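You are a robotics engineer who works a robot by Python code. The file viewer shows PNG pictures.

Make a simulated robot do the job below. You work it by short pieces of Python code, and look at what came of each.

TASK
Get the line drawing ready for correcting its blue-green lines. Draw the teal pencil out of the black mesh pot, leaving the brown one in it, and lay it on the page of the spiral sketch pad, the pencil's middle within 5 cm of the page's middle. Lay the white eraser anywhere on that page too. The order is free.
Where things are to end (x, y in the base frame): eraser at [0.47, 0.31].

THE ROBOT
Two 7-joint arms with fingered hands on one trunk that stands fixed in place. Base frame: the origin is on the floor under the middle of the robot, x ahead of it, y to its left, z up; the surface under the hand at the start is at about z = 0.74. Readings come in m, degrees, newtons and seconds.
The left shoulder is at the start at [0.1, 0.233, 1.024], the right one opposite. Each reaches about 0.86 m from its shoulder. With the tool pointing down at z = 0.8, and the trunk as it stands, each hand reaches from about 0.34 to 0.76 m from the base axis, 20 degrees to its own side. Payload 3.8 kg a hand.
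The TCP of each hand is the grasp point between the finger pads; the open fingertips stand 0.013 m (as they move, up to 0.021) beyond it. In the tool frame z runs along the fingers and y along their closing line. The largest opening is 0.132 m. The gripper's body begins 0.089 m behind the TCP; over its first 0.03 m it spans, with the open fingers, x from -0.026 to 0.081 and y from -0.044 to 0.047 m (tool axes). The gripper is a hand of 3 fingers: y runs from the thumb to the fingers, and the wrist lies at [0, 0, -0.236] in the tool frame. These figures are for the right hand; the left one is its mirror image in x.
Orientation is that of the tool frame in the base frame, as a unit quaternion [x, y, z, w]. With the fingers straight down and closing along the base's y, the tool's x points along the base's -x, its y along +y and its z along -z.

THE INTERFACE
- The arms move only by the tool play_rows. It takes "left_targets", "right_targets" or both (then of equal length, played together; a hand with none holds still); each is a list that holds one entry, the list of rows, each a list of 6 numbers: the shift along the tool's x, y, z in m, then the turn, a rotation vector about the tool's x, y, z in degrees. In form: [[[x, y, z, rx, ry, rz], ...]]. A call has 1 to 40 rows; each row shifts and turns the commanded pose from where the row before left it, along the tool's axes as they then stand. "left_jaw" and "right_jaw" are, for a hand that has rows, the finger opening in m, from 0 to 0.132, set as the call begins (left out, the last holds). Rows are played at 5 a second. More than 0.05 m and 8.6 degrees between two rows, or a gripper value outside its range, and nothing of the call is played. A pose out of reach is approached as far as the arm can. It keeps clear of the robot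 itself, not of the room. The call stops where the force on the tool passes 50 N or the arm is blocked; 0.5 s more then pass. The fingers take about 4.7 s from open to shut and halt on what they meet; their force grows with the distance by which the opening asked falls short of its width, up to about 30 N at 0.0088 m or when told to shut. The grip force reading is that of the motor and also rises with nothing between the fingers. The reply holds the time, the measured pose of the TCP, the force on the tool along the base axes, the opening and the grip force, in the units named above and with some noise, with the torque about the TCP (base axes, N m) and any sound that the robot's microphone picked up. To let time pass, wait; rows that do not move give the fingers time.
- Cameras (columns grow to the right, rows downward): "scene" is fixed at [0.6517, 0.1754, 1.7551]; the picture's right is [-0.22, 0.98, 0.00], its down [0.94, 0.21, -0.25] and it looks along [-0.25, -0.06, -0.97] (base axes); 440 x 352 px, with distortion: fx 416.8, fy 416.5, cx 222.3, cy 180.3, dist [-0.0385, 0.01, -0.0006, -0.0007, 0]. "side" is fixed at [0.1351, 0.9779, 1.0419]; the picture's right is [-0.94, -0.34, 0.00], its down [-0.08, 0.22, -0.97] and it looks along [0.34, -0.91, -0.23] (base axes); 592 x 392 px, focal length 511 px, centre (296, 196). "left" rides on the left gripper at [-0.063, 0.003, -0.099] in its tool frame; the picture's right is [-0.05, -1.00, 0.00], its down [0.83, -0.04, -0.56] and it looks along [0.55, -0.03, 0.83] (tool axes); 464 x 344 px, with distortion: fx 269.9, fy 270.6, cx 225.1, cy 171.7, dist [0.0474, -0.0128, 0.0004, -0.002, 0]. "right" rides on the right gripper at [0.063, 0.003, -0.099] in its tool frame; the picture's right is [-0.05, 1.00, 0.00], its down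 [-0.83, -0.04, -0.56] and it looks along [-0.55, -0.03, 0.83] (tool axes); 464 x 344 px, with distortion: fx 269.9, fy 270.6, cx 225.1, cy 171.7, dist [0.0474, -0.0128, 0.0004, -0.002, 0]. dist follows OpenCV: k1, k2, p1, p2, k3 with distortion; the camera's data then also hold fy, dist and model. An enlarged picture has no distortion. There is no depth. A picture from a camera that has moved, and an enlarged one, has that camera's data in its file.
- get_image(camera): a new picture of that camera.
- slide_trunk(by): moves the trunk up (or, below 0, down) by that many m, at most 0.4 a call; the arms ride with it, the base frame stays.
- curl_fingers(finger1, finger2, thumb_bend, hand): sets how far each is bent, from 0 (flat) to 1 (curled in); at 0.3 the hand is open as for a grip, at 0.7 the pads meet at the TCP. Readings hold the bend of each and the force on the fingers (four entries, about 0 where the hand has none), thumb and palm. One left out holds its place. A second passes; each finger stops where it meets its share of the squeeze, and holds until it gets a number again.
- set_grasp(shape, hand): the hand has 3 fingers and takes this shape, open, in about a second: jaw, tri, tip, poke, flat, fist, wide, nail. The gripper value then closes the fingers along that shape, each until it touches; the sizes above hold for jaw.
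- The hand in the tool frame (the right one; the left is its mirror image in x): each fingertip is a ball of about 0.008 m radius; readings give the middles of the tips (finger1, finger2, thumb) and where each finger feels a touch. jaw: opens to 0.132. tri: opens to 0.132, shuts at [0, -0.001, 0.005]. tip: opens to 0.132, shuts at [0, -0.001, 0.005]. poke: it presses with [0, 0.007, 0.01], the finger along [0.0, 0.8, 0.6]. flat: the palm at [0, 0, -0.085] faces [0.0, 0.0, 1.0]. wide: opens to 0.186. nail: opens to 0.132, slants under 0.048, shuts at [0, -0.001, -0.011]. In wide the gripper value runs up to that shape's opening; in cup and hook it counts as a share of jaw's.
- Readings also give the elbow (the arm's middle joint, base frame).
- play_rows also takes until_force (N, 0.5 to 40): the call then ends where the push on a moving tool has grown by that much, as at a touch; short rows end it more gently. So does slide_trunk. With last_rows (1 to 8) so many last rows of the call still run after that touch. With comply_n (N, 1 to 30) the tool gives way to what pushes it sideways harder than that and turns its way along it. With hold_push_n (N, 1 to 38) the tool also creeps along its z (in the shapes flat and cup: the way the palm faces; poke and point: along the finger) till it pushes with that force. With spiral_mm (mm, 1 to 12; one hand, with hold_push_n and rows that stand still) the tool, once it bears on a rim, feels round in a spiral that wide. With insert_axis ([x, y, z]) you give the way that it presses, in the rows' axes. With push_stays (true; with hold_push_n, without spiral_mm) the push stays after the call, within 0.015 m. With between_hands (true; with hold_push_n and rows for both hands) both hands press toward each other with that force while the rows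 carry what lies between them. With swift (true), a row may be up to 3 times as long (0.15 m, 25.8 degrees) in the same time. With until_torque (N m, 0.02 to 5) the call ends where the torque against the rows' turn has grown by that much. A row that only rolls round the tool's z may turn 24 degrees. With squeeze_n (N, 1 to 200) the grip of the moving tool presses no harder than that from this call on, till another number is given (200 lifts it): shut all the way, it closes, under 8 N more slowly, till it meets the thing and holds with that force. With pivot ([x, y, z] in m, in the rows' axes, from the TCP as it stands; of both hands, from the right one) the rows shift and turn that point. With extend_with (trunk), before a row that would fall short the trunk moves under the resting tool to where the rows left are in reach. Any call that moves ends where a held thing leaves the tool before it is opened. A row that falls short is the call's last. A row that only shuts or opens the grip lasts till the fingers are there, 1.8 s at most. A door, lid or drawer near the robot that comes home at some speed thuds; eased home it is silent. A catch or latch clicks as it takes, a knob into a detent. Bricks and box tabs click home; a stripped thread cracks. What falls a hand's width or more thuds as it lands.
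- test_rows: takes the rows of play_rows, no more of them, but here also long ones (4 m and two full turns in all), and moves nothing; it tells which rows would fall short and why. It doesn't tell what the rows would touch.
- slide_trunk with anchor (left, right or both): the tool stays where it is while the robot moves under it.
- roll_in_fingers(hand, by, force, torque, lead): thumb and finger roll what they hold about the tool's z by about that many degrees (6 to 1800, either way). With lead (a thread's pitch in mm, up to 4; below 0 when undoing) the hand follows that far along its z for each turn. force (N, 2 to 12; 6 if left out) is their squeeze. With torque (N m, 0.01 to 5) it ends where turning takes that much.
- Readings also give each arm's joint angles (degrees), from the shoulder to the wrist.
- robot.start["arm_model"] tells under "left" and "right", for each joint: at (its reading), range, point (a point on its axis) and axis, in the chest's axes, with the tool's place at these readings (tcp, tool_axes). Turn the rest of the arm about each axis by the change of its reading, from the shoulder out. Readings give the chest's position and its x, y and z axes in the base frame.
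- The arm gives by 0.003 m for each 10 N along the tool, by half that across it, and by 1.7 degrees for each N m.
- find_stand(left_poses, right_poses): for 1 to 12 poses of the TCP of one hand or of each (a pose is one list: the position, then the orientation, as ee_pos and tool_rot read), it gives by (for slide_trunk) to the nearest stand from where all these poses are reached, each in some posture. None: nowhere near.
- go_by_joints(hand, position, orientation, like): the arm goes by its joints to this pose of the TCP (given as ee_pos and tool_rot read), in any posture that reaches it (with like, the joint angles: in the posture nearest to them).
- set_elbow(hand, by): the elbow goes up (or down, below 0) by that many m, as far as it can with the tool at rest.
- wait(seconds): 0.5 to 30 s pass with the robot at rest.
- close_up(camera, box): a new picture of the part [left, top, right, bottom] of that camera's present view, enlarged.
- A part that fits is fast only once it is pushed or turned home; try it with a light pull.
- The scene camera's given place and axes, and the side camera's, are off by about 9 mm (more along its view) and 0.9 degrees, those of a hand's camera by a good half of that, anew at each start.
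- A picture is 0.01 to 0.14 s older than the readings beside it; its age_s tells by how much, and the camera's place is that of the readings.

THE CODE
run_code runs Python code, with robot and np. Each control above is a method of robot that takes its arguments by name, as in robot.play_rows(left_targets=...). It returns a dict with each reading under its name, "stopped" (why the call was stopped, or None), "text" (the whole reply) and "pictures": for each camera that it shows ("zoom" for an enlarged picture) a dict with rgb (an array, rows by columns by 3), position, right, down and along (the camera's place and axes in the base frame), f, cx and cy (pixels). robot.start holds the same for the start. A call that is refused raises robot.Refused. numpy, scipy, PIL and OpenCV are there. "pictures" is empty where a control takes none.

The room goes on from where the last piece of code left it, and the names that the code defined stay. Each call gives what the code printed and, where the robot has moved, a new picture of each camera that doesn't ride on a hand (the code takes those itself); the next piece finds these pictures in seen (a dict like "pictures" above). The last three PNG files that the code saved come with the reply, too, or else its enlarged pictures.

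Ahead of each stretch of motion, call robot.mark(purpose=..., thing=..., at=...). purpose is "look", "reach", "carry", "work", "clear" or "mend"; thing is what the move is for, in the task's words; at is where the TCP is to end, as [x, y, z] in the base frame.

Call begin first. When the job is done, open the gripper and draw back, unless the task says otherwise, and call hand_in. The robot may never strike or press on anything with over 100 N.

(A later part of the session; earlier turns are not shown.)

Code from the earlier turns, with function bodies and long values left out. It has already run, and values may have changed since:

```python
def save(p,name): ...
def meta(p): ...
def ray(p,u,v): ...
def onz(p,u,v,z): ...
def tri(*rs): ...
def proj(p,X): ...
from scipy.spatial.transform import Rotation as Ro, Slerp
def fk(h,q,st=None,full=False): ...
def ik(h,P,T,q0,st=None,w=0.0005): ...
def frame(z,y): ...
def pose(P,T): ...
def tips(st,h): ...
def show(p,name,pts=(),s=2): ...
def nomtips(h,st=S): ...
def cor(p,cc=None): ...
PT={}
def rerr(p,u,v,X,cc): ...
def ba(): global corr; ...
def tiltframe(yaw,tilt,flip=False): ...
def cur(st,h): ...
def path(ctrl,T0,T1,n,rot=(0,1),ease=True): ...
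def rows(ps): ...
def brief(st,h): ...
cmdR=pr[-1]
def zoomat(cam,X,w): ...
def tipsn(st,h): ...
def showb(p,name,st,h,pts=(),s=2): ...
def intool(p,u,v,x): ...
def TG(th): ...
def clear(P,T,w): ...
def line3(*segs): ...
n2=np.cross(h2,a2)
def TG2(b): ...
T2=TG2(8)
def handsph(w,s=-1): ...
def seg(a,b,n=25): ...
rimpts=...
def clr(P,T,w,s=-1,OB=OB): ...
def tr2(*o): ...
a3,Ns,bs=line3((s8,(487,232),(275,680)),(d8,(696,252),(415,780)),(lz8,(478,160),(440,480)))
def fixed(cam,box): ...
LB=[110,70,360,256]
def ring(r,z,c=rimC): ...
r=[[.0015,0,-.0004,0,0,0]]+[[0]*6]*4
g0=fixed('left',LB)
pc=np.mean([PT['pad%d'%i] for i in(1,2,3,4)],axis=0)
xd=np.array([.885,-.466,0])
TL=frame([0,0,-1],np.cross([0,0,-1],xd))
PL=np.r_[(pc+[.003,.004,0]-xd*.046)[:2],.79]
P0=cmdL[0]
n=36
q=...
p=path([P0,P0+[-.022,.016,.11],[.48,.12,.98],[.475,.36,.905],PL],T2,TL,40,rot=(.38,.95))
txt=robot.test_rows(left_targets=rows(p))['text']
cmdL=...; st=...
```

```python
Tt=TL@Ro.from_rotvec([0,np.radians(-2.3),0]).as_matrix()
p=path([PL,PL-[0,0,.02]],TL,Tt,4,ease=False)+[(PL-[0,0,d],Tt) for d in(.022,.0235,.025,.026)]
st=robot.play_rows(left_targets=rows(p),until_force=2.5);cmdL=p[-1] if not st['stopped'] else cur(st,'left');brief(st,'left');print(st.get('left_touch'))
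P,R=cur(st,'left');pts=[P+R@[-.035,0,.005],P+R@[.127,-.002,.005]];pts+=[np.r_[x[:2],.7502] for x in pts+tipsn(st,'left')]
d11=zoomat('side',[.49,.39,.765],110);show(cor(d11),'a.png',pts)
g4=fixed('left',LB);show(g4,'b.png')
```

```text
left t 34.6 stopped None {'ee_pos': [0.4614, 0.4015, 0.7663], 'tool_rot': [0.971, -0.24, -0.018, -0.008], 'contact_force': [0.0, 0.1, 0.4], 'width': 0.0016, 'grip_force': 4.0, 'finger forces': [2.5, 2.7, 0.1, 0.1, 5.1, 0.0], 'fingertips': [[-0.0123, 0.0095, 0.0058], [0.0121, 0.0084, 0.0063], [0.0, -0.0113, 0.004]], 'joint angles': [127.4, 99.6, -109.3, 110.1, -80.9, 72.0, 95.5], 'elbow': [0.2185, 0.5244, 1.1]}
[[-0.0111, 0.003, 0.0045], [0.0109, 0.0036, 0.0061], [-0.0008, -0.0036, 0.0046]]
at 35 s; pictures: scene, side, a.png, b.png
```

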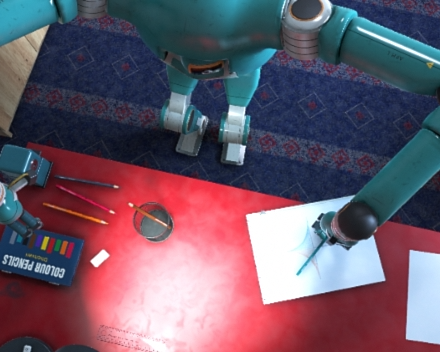

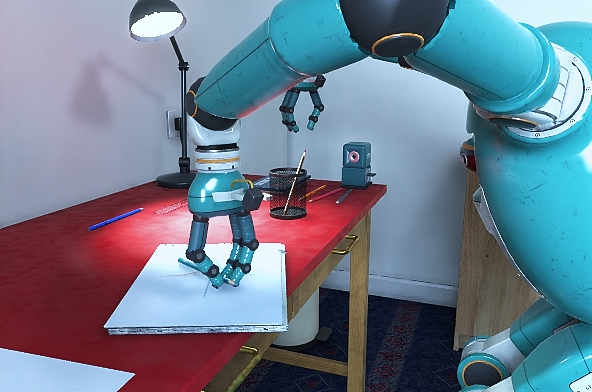

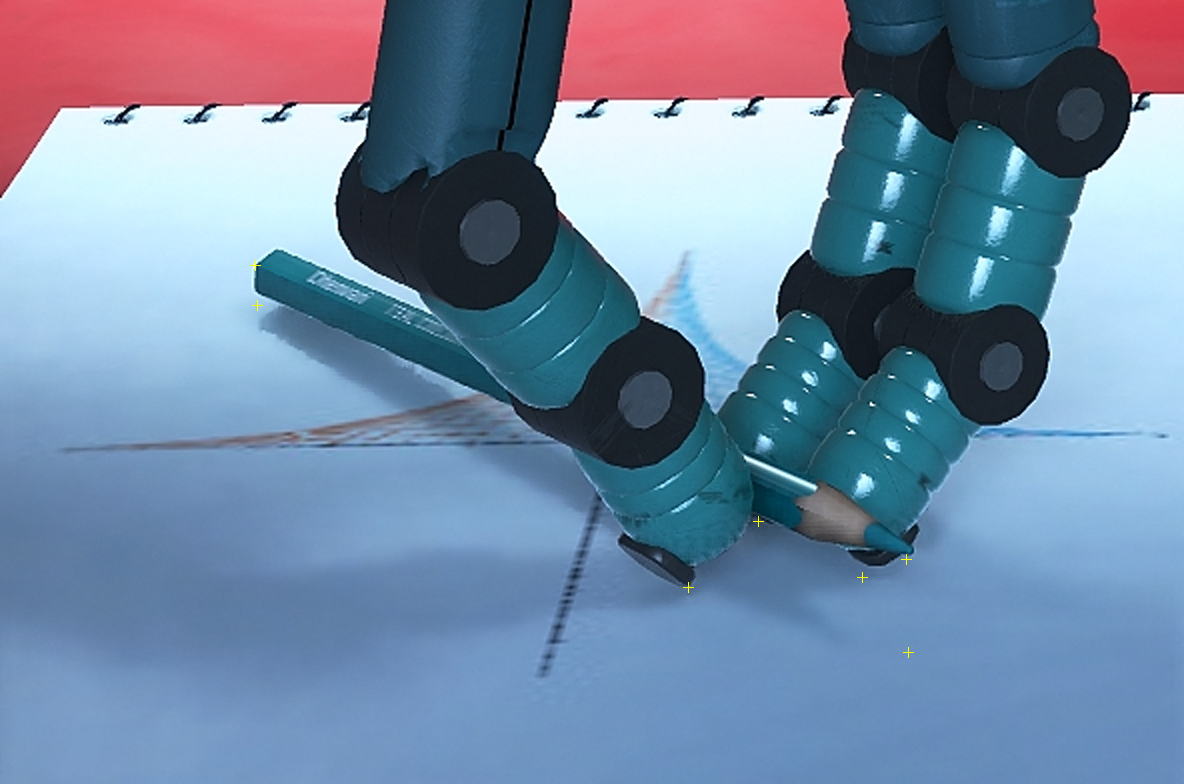

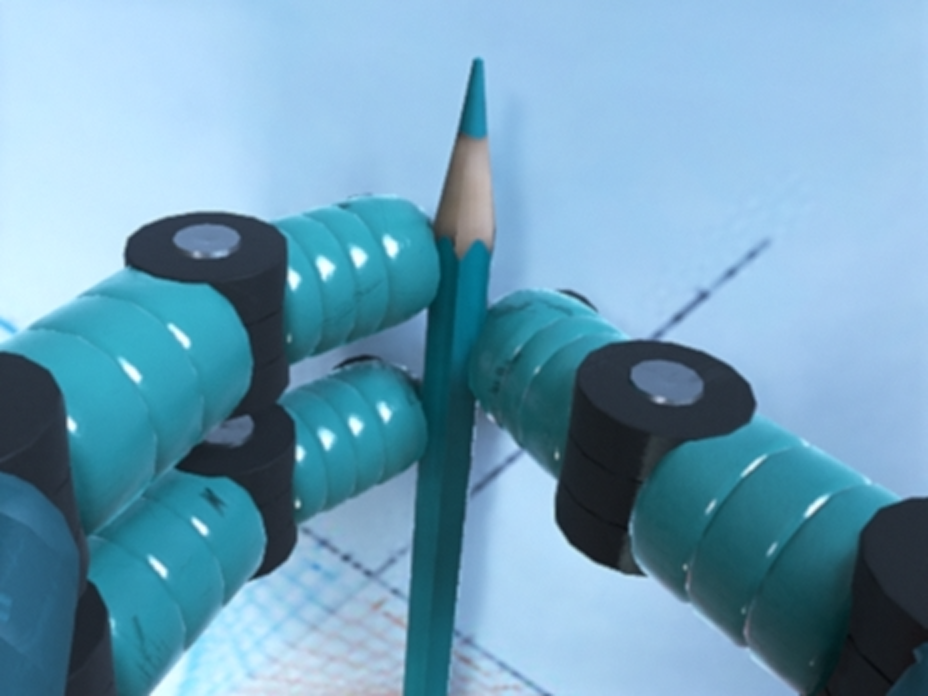

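```python
parkL=np.array([.44,.58,.90])
robot.mark(purpose='clear',thing='teal pencil',at=list(map(float,parkL)))
p=[cmdL,(cmdL[0]-[0,0,.0015],Tt)];p+=[p[-1]]*3
st=robot.play_rows(left_targets=rows(p),left_jaw=0.018);cmdL=p[-1];brief(st,'left')
g5=fixed('left',LB);show(g5,'a.png')
if max(st['left_finger forces'])<1.5 and not st['stopped']:
    p=path([cmdL[0],cmdL[0]+[0,0,.115],parkL],Tt,TL,13)
    txt=robot.test_rows(left_targets=rows(p))['text'];print(txt)
    if txt.startswith('every'):
        st=robot.play_rows(left_targets=rows(p),left_jaw=0.06);cmdL=p[-1];brief(st,'left')
s12=zoomat('scene',[.5,.37,.75],170);show(cor(s12),'b.png',[pc,[.47,.31,.75]])
r1=robot.get_image(camera='right')['pictures']['right'];r1['cam']='right';showb(r1,'c.png',st,'right',[PT['er%d'%i] for i in(1,2,3,4)])
```

```text
left t 35.8 stopped None {'ee_pos': [0.4628, 0.4009, 0.7651], 'tool_rot': [0.971, -0.24, -0.018, -0.008], 'contact_force': [0.3, 0.2, 0.8], 'width': 0.02, 'grip_force': 0.1, 'finger forces': [0.1, 0.5, 0.1, 0.0, 0.0, 0.1], 'fingertips': [[-0.011, 0.0169, 0.0052], [0.0124, 0.0201, 0.0053], [0.0004, -0.0175, 0.0039]], 'joint angles': [127.2, 99.5, -109.3, 110.1, -81.0, 71.8, 95.5], 'elbow': [0.2177, 0.5235, 1.1006]}
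every row is in reach
left fingertips at the last pose, as now bent (base frame): [[0.421, 0.57, 0.897], [0.441, 0.556, 0.897], [0.448, 0.595, 0.898]]
left t 38.7 stopped None {'ee_pos': [0.4383, 0.5791, 0.9016], 'tool_rot': [0.97, -0.241, -0.003, -0.003], 'contact_force': [0.4, -0.6, 0.0], 'width': 0.0594, 'grip_force': 0.0, 'finger forces': [0.1, 0.1, 0.1, 0.0, 0.1, 0.0], 'fingertips': [[-0.0114, 0.0374, 0.0054], [0.0122, 0.0381, 0.0049], [0.0002, -0.0387, 0.0042]], 'joint angles': [130.8, 113.5, -95.5, 85.2, -77.1, 95.4, 61.1], 'elbow': [0.1444, 0.5445, 1.1039]}
at 39 s; pictures: scene, side, a.png, b.png, c.png
```

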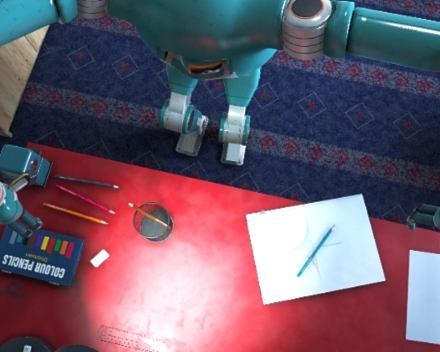

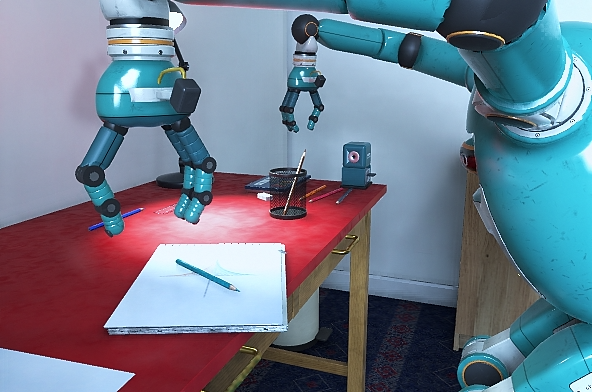

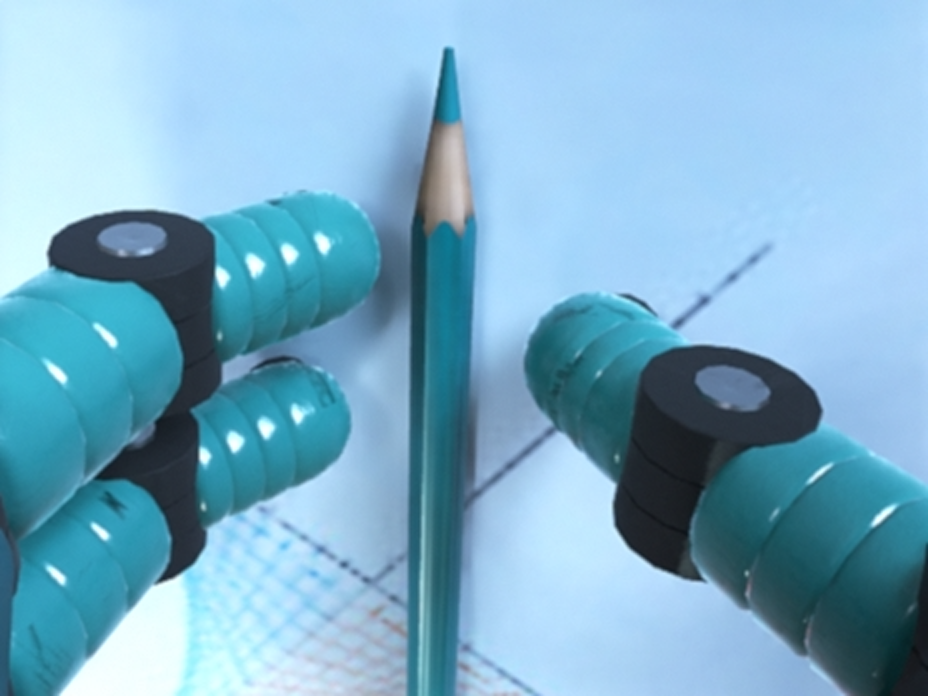

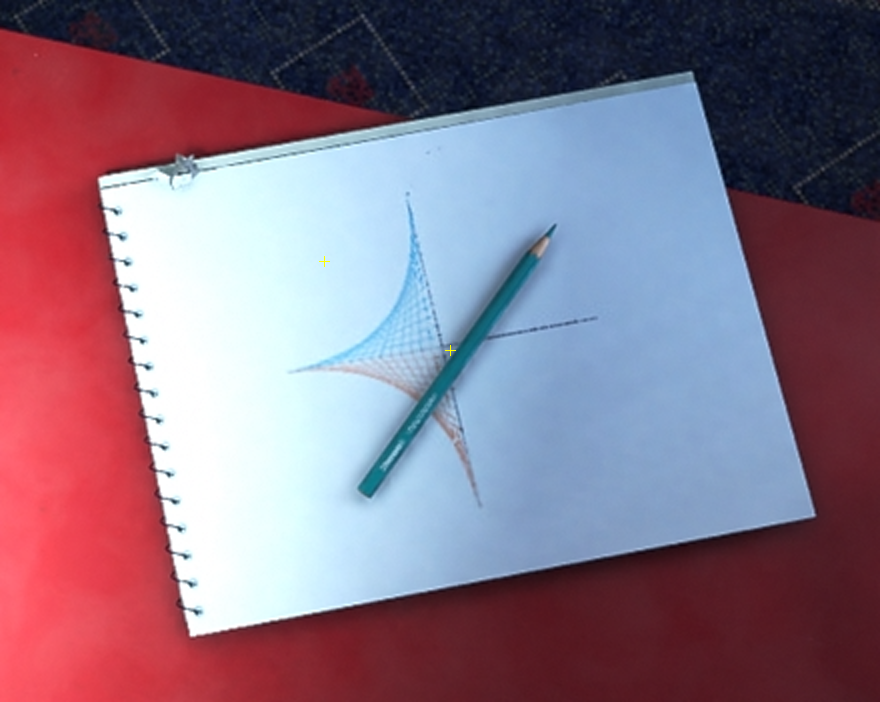

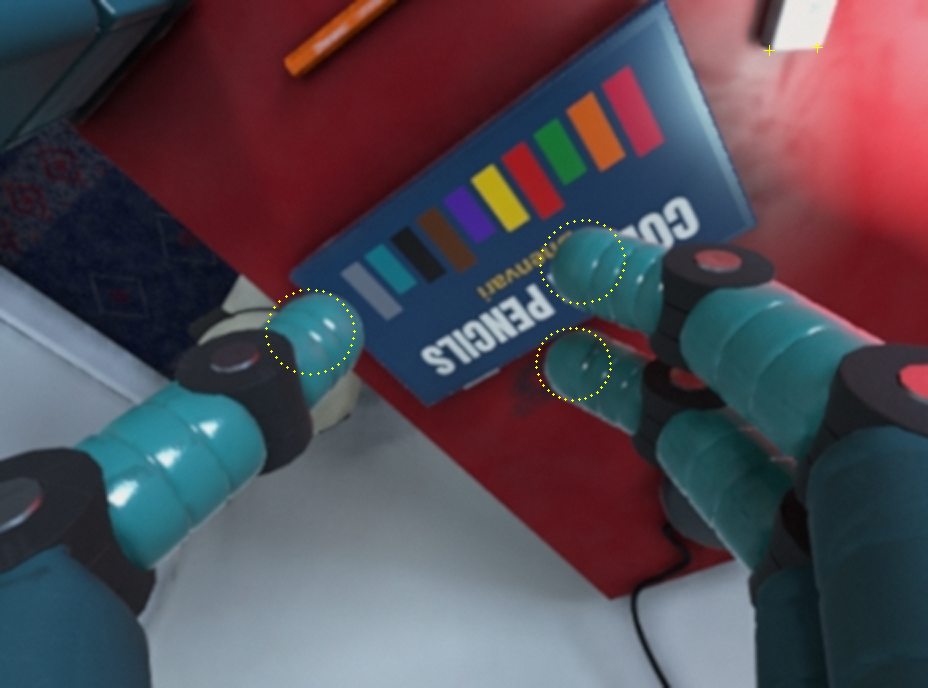

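```python
se=fixed('scene',[85,245,120,273])
E=np.array([onz(cor(se),u,v,.751) for u,v in [(235,50),(306,126),(136,278),(67,201)]]);ec=E.mean(0);dl=(E[2]+E[3]-E[0]-E[1])/2
yawE=np.degrees(np.arctan2(dl[1],dl[0]));print(ec,yawE,np.linalg.norm(dl),np.linalg.norm(E[0]-E[1]))
show(cor(se),'a.png',list(E))
TE2=tiltframe(yawE,2);GE=np.r_[ec[:2],.7555]
pa=path([cmdR[0],GE+[0,-.01,.12],GE+[0,0,.028]],cmdR[1],TE2,11)
OB2=np.vstack([rimpts,seg(PT['brown_tip'],PT['brown_bot'])])
print([clr(P,T,.038,1,OB2)[0] for P,T in pa+[(GE,TE2)]])
for yaw in(45,56,70,85):
  for tilt in(11,13,15,17):
    TPl=tiltframe(yaw,tilt);PE=np.array([.47,.31,.77])
    pb=path([GE,GE+[0,0,.13],[.64,.08,.9],[.47,.3,.87],PE],TE2,TPl,20,rot=(.15,.8))
    t=robot.test_rows(right_targets=rows(pa+pb))['text'];print(yaw,tilt,t.split('\n')[0][:200])
```

```text
[ 0.636  -0.1244  0.751 ] -33.76319968203339 0.04203982469361532 0.02083469711963113
[np.float64(173.0), np.float64(167.0), np.float64(158.0), np.float64(148.0), np.float64(132.0), np.float64(113.0), np.float64(95.0), np.float64(79.0), np.float64(65.0), np.float64(55.0), np.float64(50.0), np.float64(47.0), np.float64(30.0)]
45 11 every row is in reach
45 13 every row is in reach
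45 15 every row is in reach
45 17 every row is in reach
56 11 every row is in reach
56 13 every row is in reach
56 15 every row is in reach
56 17 every row is in reach
70 11 every row is in reach
70 13 every row is in reach
70 15 every row is in reach
70 17 every row is in reach
85 11 every row is in reach
85 13 every row is in reach
85 15 every row is in reach
85 17 every row is in reach
at 39 s; pictures: scene, side, a.png
```

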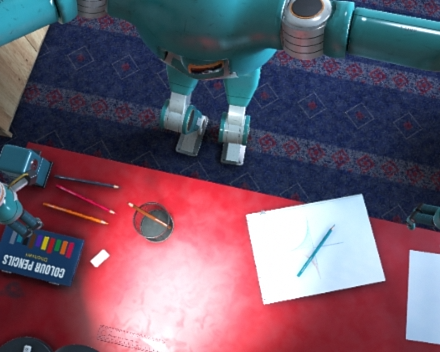

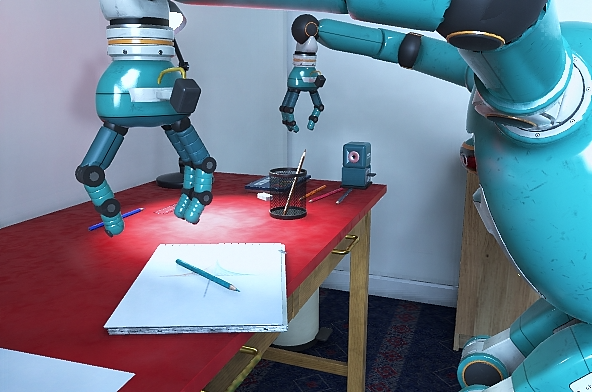

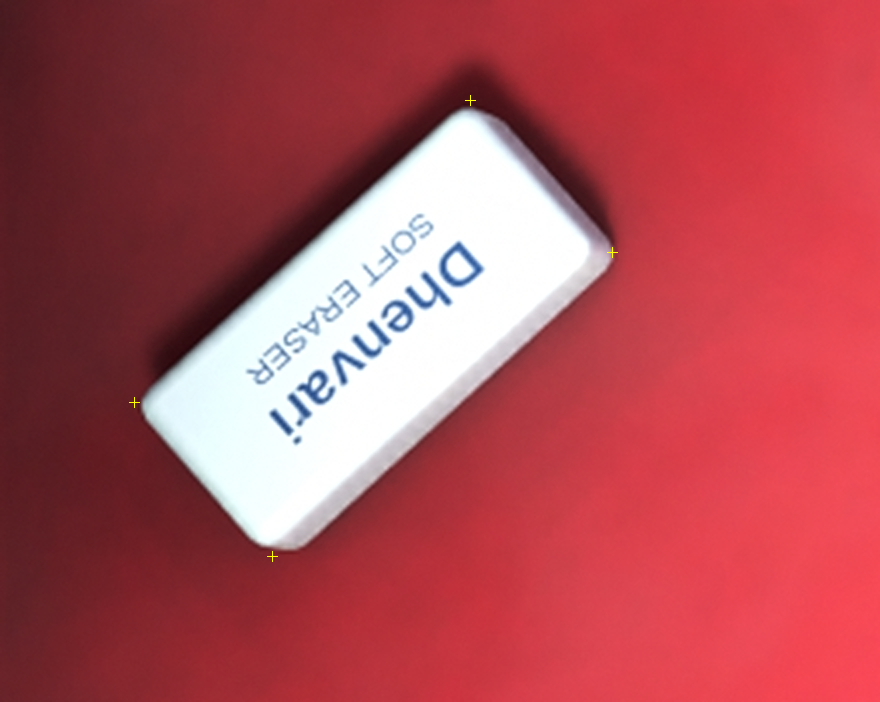

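```python
robot.mark(purpose='reach',thing='white eraser',at=list(map(float,GE)))
st=robot.play_rows(right_targets=rows(pa),right_jaw=0.034);cmdR=pa[-1];brief(st,'right');print(cmdR[0])
rz=zoomat('right',st['right_ee_pos'],280);showb(rz,'a.png',st,'right',list(E))
s13=zoomat('scene',ec+[0,0,.02],74);showb(s13,'b.png',st,'right',list(E))
d13=zoomat('side',ec+[0,0,.03],100);showb(d13,'c.png',st,'right',list(E))
P,R=cur(st,'right');print([R.T@(x-P) for x in E])
```

```text
right t 41.2 stopped None {'ee_pos': [0.6348, -0.1251, 0.7815], 'tool_rot': [0.289, 0.957, -0.007, 0.017], 'contact_force': [-0.9, 0.4, -0.5], 'width': 0.0347, 'grip_force': 0.0, 'finger forces': [0.0, 0.0, 0.0, 0.1, 0.1, 0.0], 'fingertips': [[0.0122, 0.025, 0.0051], [-0.012, 0.0254, 0.0054], [0.0005, -0.0273, 0.0044]], 'joint angles': [116.4, 47.2, -78.3, 70.4, 91.2, -86.8, -7.5], 'elbow': [0.4129, -0.3241, 1.032]}
[ 0.636  -0.1244  0.7835]
[array([ 0.0211, -0.009 ,  0.0298]), array([0.0218, 0.0118, 0.0297]), array([-0.0203,  0.0116,  0.0312]), array([-0.0207, -0.009 ,  0.0313])]
at 41 s; pictures: scene, side, a.png, b.png, c.png
```

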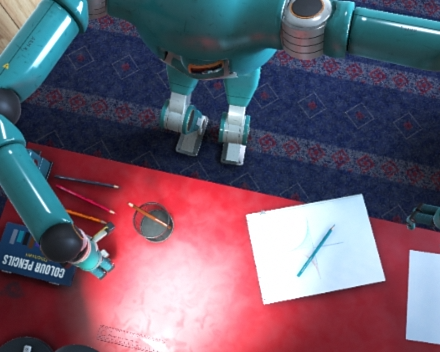

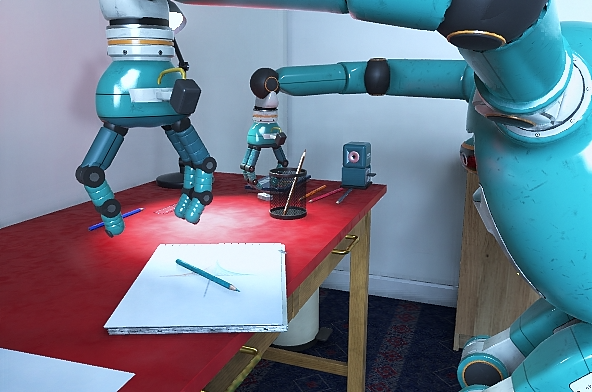

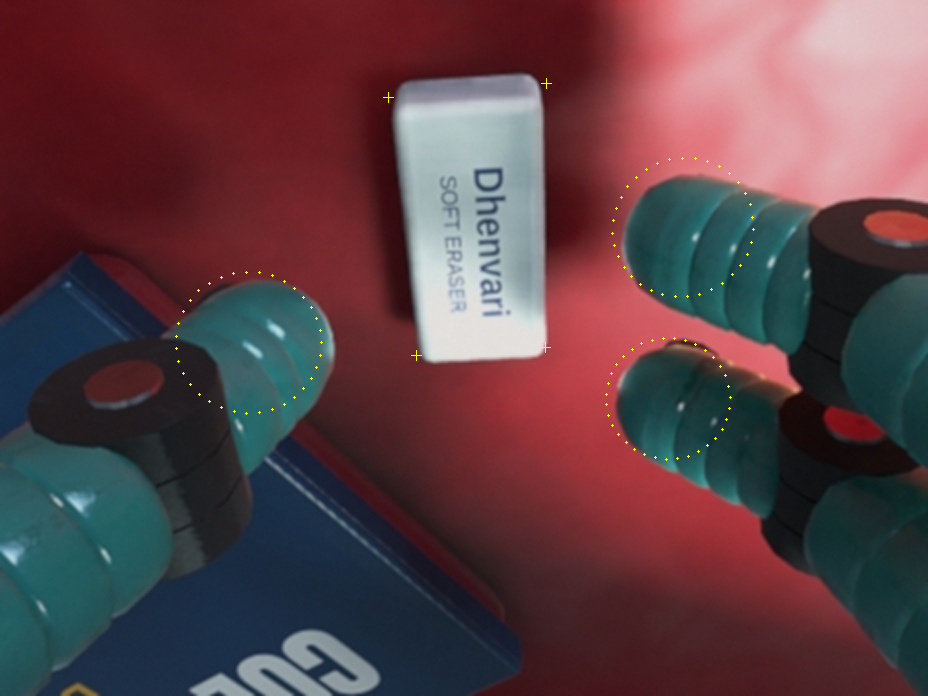

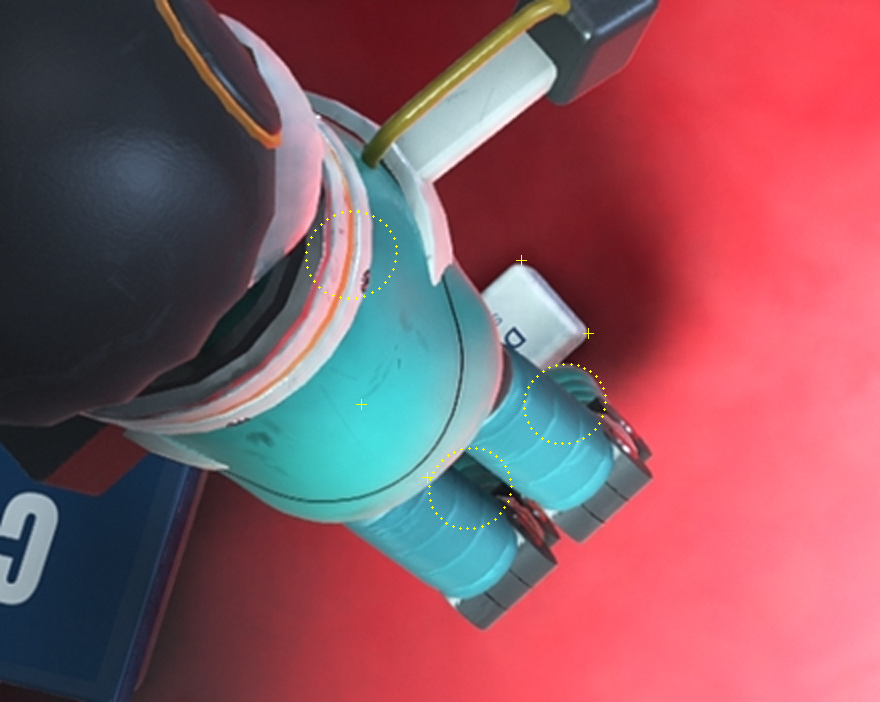

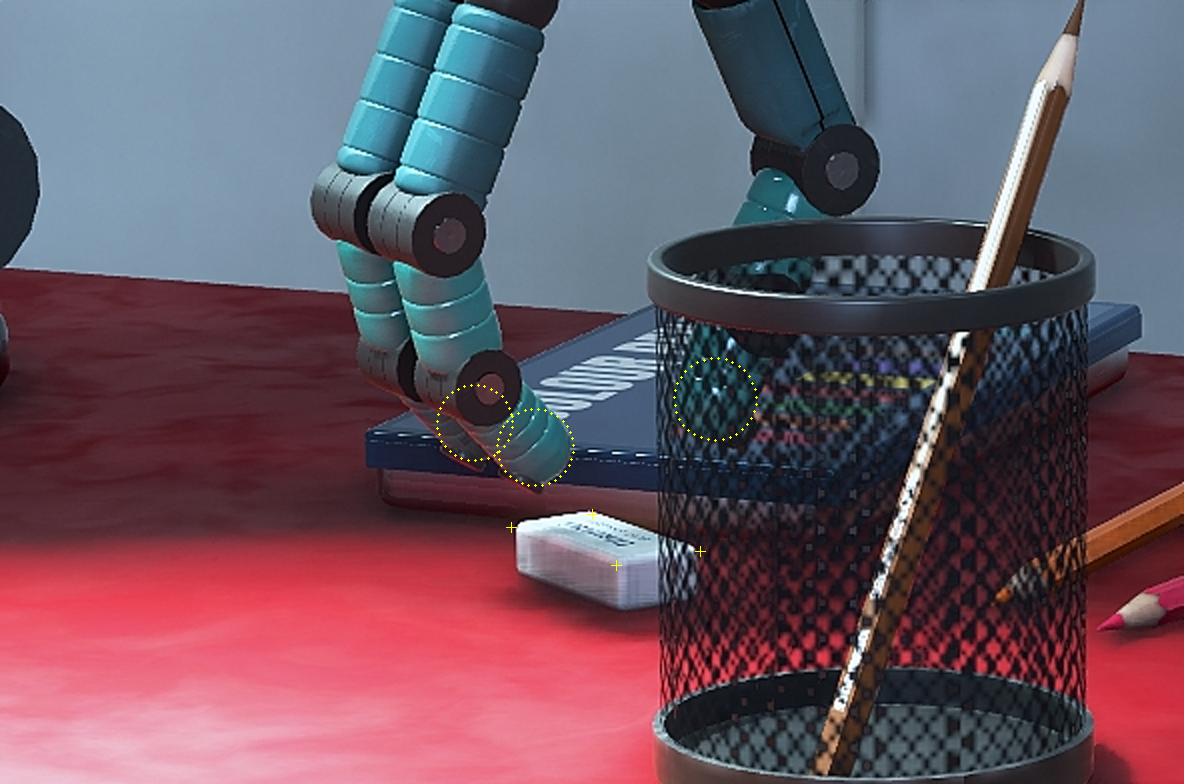

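```python
P0=cmdR[0];sh=TE2[:,1]*.001
p=[(P0,TE2)]+[(P0+sh-[0,0,d],TE2) for d in(.005,.01,.015,.02,.023,.0245,.026,.027,.028)]
st=robot.play_rows(right_targets=rows(p),until_force=1.5);brief(st,'right')
cmdR=p[-1] if not st['stopped'] else cur(st,'right')
RB=[110,70,360,256]
e0=fixed('right',RB);show(e0,'a.png')
d14=zoomat('side',ec+[0,0,.01],70);showb(d14,'b.png',st,'right',list(E))
```

```text
right t 43.3 stopped None {'ee_pos': [0.6355, -0.1215, 0.7556], 'tool_rot': [0.289, 0.957, -0.006, 0.018], 'contact_force': [-0.3, 0.2, 1.4], 'width': 0.0347, 'grip_force': 0.0, 'finger forces': [1.0, 0.0, 0.0, 0.0, 0.6, 0.1], 'fingertips': [[0.0122, 0.025, 0.0051], [-0.012, 0.0254, 0.0054], [0.0005, -0.0273, 0.0044]], 'joint angles': [115.0, 46.4, -80.4, 70.0, 90.8, -83.5, -7.4], 'elbow': [0.4109, -0.3225, 1.0212]}
at 43 s; pictures: scene, side, a.png, b.png
```

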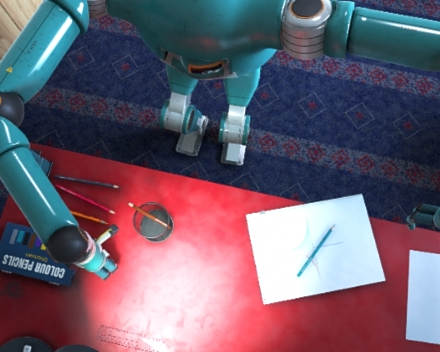

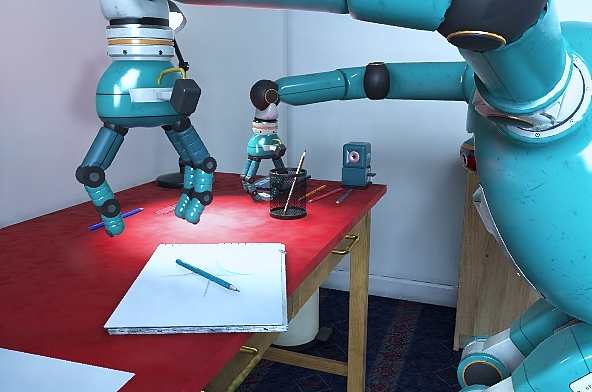

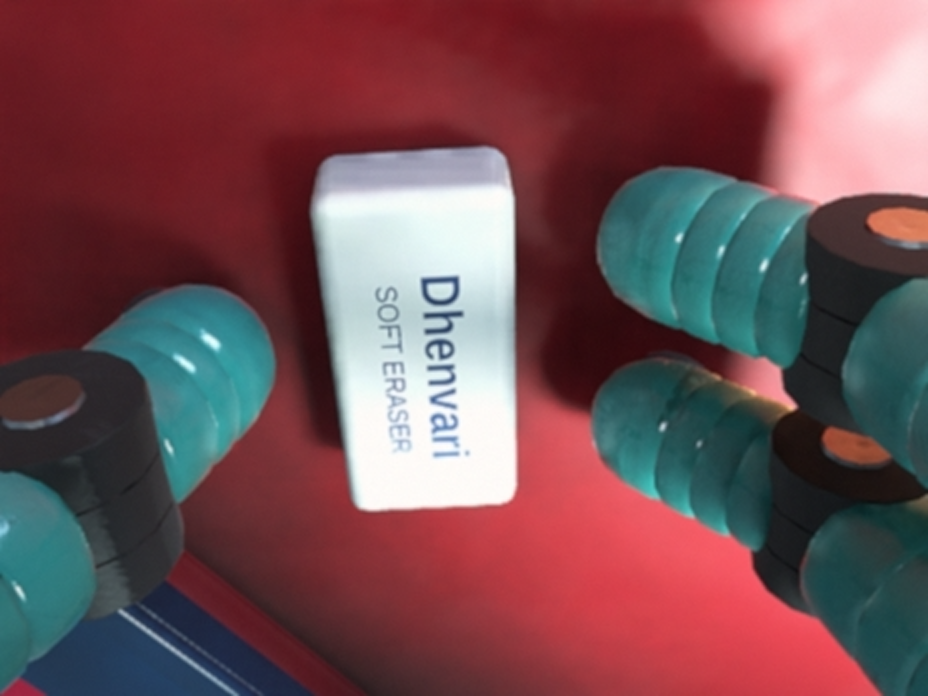

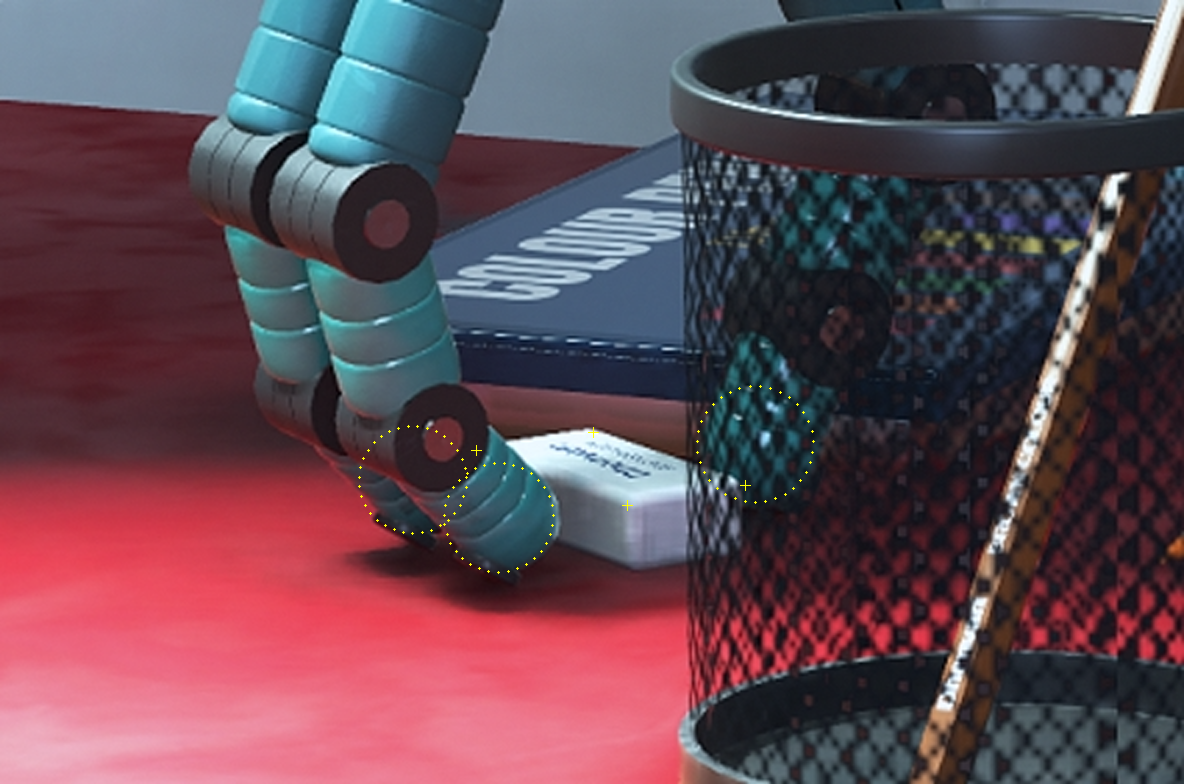

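```python
r=[[0,-.0012,0,0,0,0]]+[[0]*6]*6
st=robot.play_rows(right_targets=[r],right_jaw=0.0,squeeze_n=5);cmdR=(cmdR[0]+TE2@np.array(r[0][:3]),TE2);brief(st,'right');print(st.get('right_touch'));GEc=cmdR[0].copy()
e1=fixed('right',RB);show(e1,'a.png')
if st['right_finger forces'][4]>2.5 and .015<st['right_width']<.024:
    robot.mark(purpose='carry',thing='white eraser',at=[.47,.31,.768])
    p=[cmdR]+[(cmdR[0]+[0,0,d],TE2) for d in(.004,.011,.019,.027)]
    st=robot.play_rows(right_targets=rows(p));cmdR=p[-1];brief(st,'right');print(st.get('right_touch'))
    e2=fixed('right',RB);show(e2,'b.png')
    d15=zoomat('side',ec+[0,0,.02],70);show(d15,'c.png')
```

```text
right t 44.9 stopped None {'ee_pos': [0.6351, -0.1245, 0.7545], 'tool_rot': [0.288, 0.958, -0.005, 0.017], 'contact_force': [1.4, -0.7, 0.9], 'width': 0.0163, 'grip_force': 5.4, 'finger forces': [2.8, 2.6, 0.0, 0.1, 6.3, 0.1], 'fingertips': [[0.0121, 0.0174, 0.0049], [-0.012, 0.0185, 0.0054], [0.0001, -0.0161, 0.0042]], 'joint angles': [114.9, 46.6, -80.4, 70.3, 90.8, -83.5, -7.3], 'elbow': [0.4116, -0.3233, 1.0225]}
[[0.0122, 0.0125, 0.0055], [-0.0115, 0.0116, 0.0051], [0.0012, -0.0096, 0.0061]]
right t 46.0 stopped None {'ee_pos': [0.6342, -0.1255, 0.7811], 'tool_rot': [0.287, 0.958, -0.005, 0.019], 'contact_force': [0.3, -0.6, -0.1], 'width': 0.0162, 'grip_force': 4.9, 'finger forces': [2.5, 2.6, 0.0, 0.1, 5.2, 0.0], 'fingertips': [[0.0121, 0.0174, 0.0049], [-0.012, 0.0185, 0.0054], [0.0001, -0.0161, 0.0042]], 'joint angles': [116.9, 47.4, -79.1, 70.8, 91.7, -86.3, -7.3], 'elbow': [0.4097, -0.3259, 1.0327]}
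[[0.0118, 0.0111, 0.0051], [-0.0119, 0.0115, 0.0043], [-0.0002, -0.0089, 0.0042]]
at 46 s; pictures: scene, side, a.png, b.png, c.png
```

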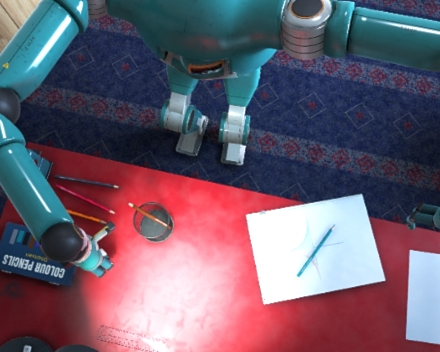

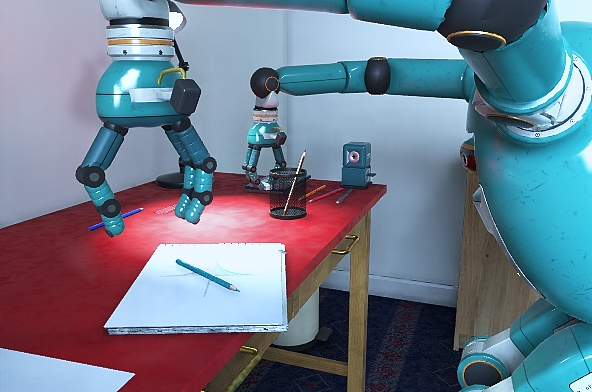

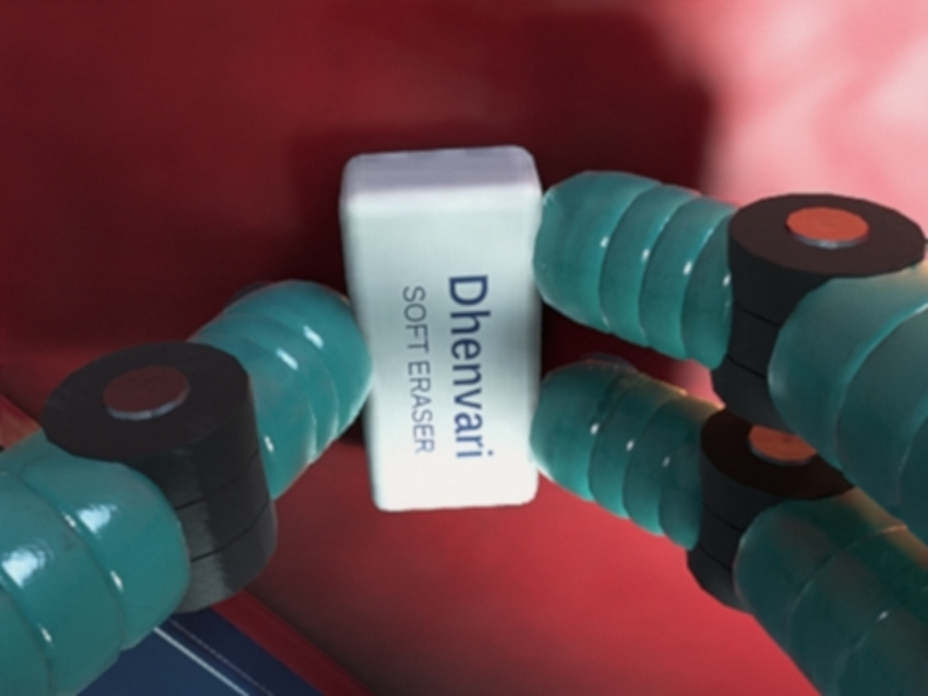

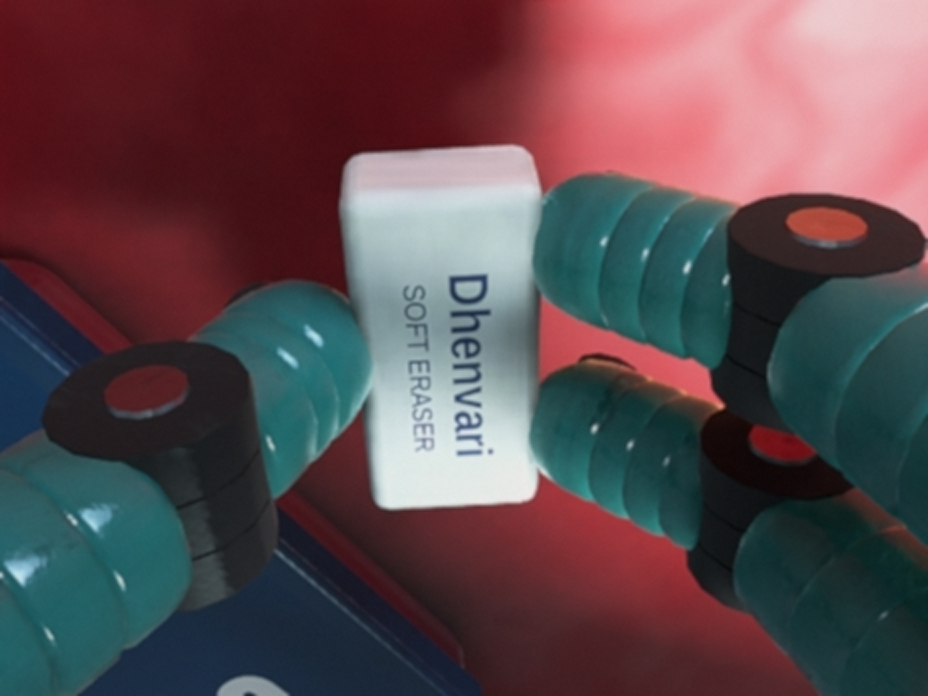

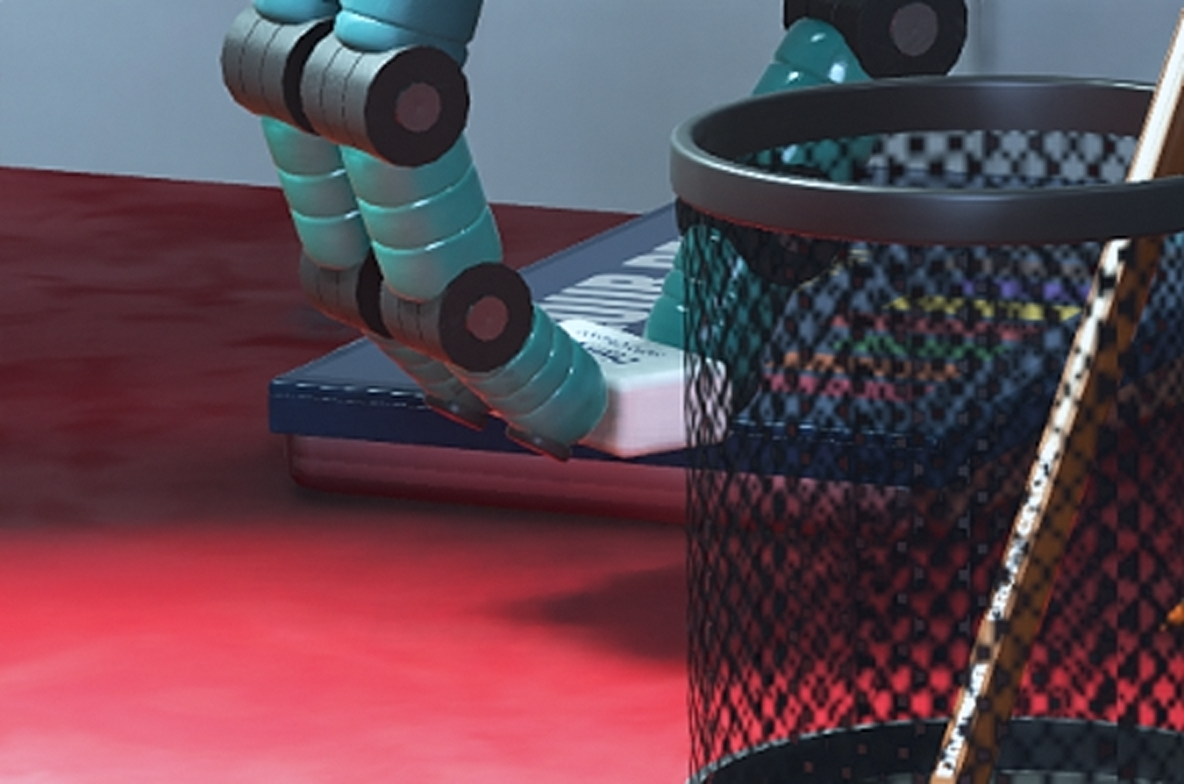

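```python
TPl=tiltframe(56,13);PE=np.array([.47,.31,0])-TPl@[0,.001,.0095];PE[2]=.7688
P0=cmdR[0]
pb=path([P0,P0+[0,0,.105],[.635,.08,.895],PE+[0,-.01,.095],PE+[0,0,.016]],TE2,TPl,30,rot=(.13,.82))
q=np.array(st['right_joint angles']);mn=[]
for P,T in pb:
    q,e,_=ik('right',P,T,q,st);J=fk('right',q,st,True)[2];arm=np.vstack([seg(J[1],J[3]),seg(J[3],J[5])])
    mn.append([clr(P,T,.02,1,OB2)[0],1000*(np.linalg.norm(arm[:,None]-OB2[None],axis=2).min()-.05),1000*(np.linalg.norm(arm-[.82,.01,1.15],axis=1).min()-.12),-e*1000])
mn=np.min(mn,axis=0);print(mn,q)
txt=robot.test_rows(right_targets=rows(pb+[(PE,TPl)]))['text'];print(txt)
if txt.startswith('every') and mn[:3].min()>25:
    st=robot.play_rows(right_targets=rows(pb));cmdR=pb[-1];brief(st,'right');print(cmdR[0],st.get('right_touch'))
    e3=fixed('right',RB);show(e3,'a.png')
    d16=zoomat('side',[.47,.31,.775],130);showb(d16,'b.png',st,'right',[[.47,.31,.7502]])
```

```text
[ 47.     137.2997  87.6849  -0.0001] [130.0393  -8.793  -77.3185  40.4756  88.1898 -75.5576 -68.7897]
every row is in reach
right fingertips at the last pose, as now bent (base frame): [[0.447, 0.309, 0.76], [0.46, 0.329, 0.765], [0.482, 0.3, 0.763]]
right t 52.4 stopped None {'ee_pos': [0.4684, 0.308, 0.7825], 'tool_rot': [-0.466, 0.878, 0.053, 0.096], 'contact_force': [-0.1, -0.3, -0.3], 'width': 0.0162, 'grip_force': 5.4, 'finger forces': [2.5, 2.7, 0.1, 0.0, 5.1, 0.1], 'fingertips': [[0.0121, 0.0174, 0.0049], [-0.012, 0.0185, 0.0054], [0.0001, -0.0161, 0.0042]], 'joint angles': [129.6, -9.4, -76.3, 39.6, 87.2, -76.1, -69.0], 'elbow': [0.3411, -0.0198, 1.0214]}
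[0.4696 0.3077 0.7848] [[0.0125, 0.0102, 0.0051], [-0.0112, 0.0109, 0.0049], [-0.0003, -0.0093, 0.0043]]
at 52 s; pictures: scene, side, a.png, b.png
```

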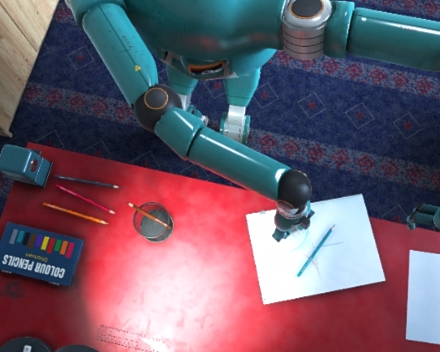

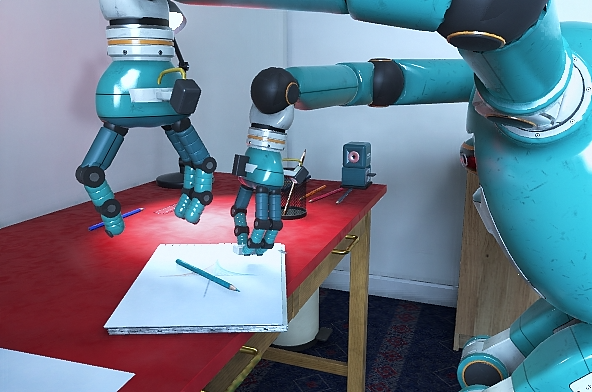

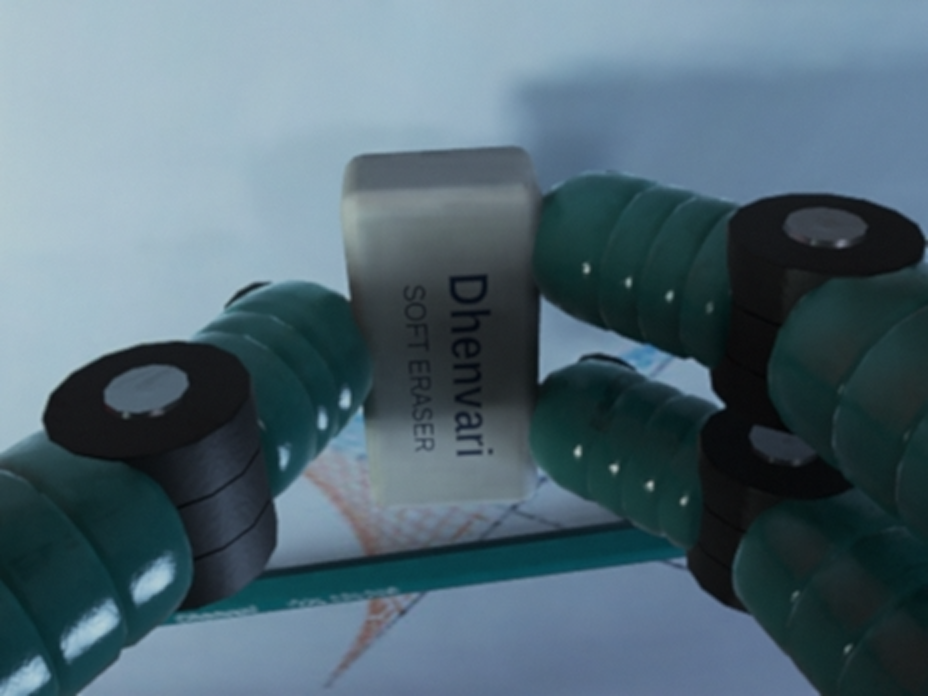

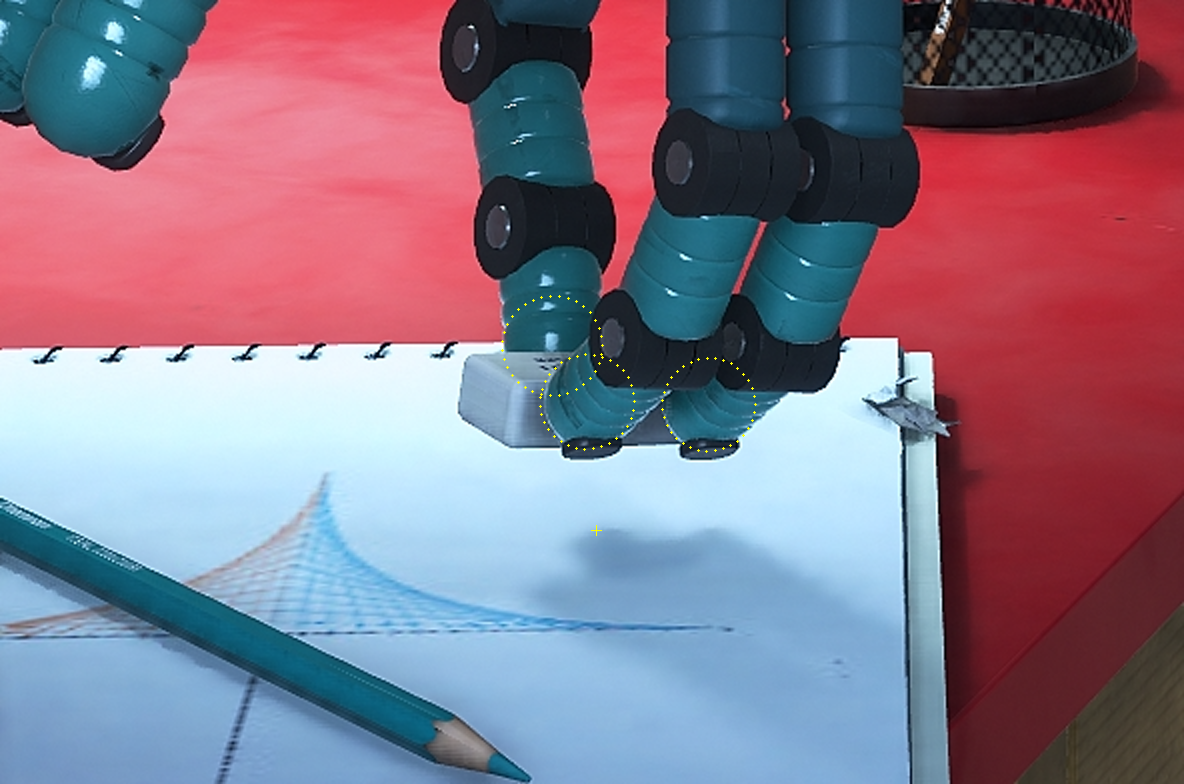

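```python
P0=cmdR[0]
p=[(P0,TPl)]+[(P0+[.001,0,-d],TPl) for d in(.005,.009,.0115,.013,.014,.015,.016)]
st=robot.play_rows(right_targets=rows(p),until_force=1.5);brief(st,'right')
cmdR=p[-1] if not st['stopped'] else cur(st,'right')
d17=zoomat('side',[.47,.31,.765],110);show(d17,'a.png')
if st['right_ee_pos'][2]<.7705:
    parkR=np.array([.44,.13,.92])
    robot.mark(purpose='clear',thing='white eraser',at=list(map(float,parkR)))
    st=robot.play_rows(right_targets=[[[0]*6]*3],right_jaw=0.034);brief(st,'right')
    d18=zoomat('side',[.47,.31,.765],110);show(d18,'b.png')
    e4=fixed('right',RB);show(e4,'c.png')
```

```text
right t 54.1 stopped None {'ee_pos': [0.47, 0.3092, 0.7679], 'tool_rot': [-0.465, 0.878, 0.053, 0.098], 'contact_force': [0.0, 0.4, 1.2], 'width': 0.0162, 'grip_force': 5.3, 'finger forces': [2.6, 2.5, 0.0, 0.0, 5.4, 0.0], 'fingertips': [[0.0121, 0.0174, 0.0049], [-0.012, 0.0185, 0.0054], [0.0001, -0.0161, 0.0042]], 'joint angles': [128.0, -10.0, -76.9, 39.1, 86.2, -74.9, -69.2], 'elbow': [0.3411, -0.0158, 1.0123]}
right t 55.9 stopped None {'ee_pos': [0.4698, 0.3091, 0.7678], 'tool_rot': [-0.465, 0.878, 0.053, 0.098], 'contact_force': [0.4, 0.6, 1.1], 'width': 0.0355, 'grip_force': 0.0, 'finger forces': [0.8, 0.0, 0.0, 0.1, 0.0, 0.1], 'fingertips': [[0.0121, 0.0289, 0.005], [-0.012, 0.0245, 0.0054], [-0.0005, -0.0271, 0.0053]], 'joint angles': [128.0, -10.0, -76.9, 39.2, 86.2, -75.0, -69.2], 'elbow': [0.3411, -0.014, 1.016]}
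at 56 s; pictures: scene, side, a.png, b.png, c.png
```

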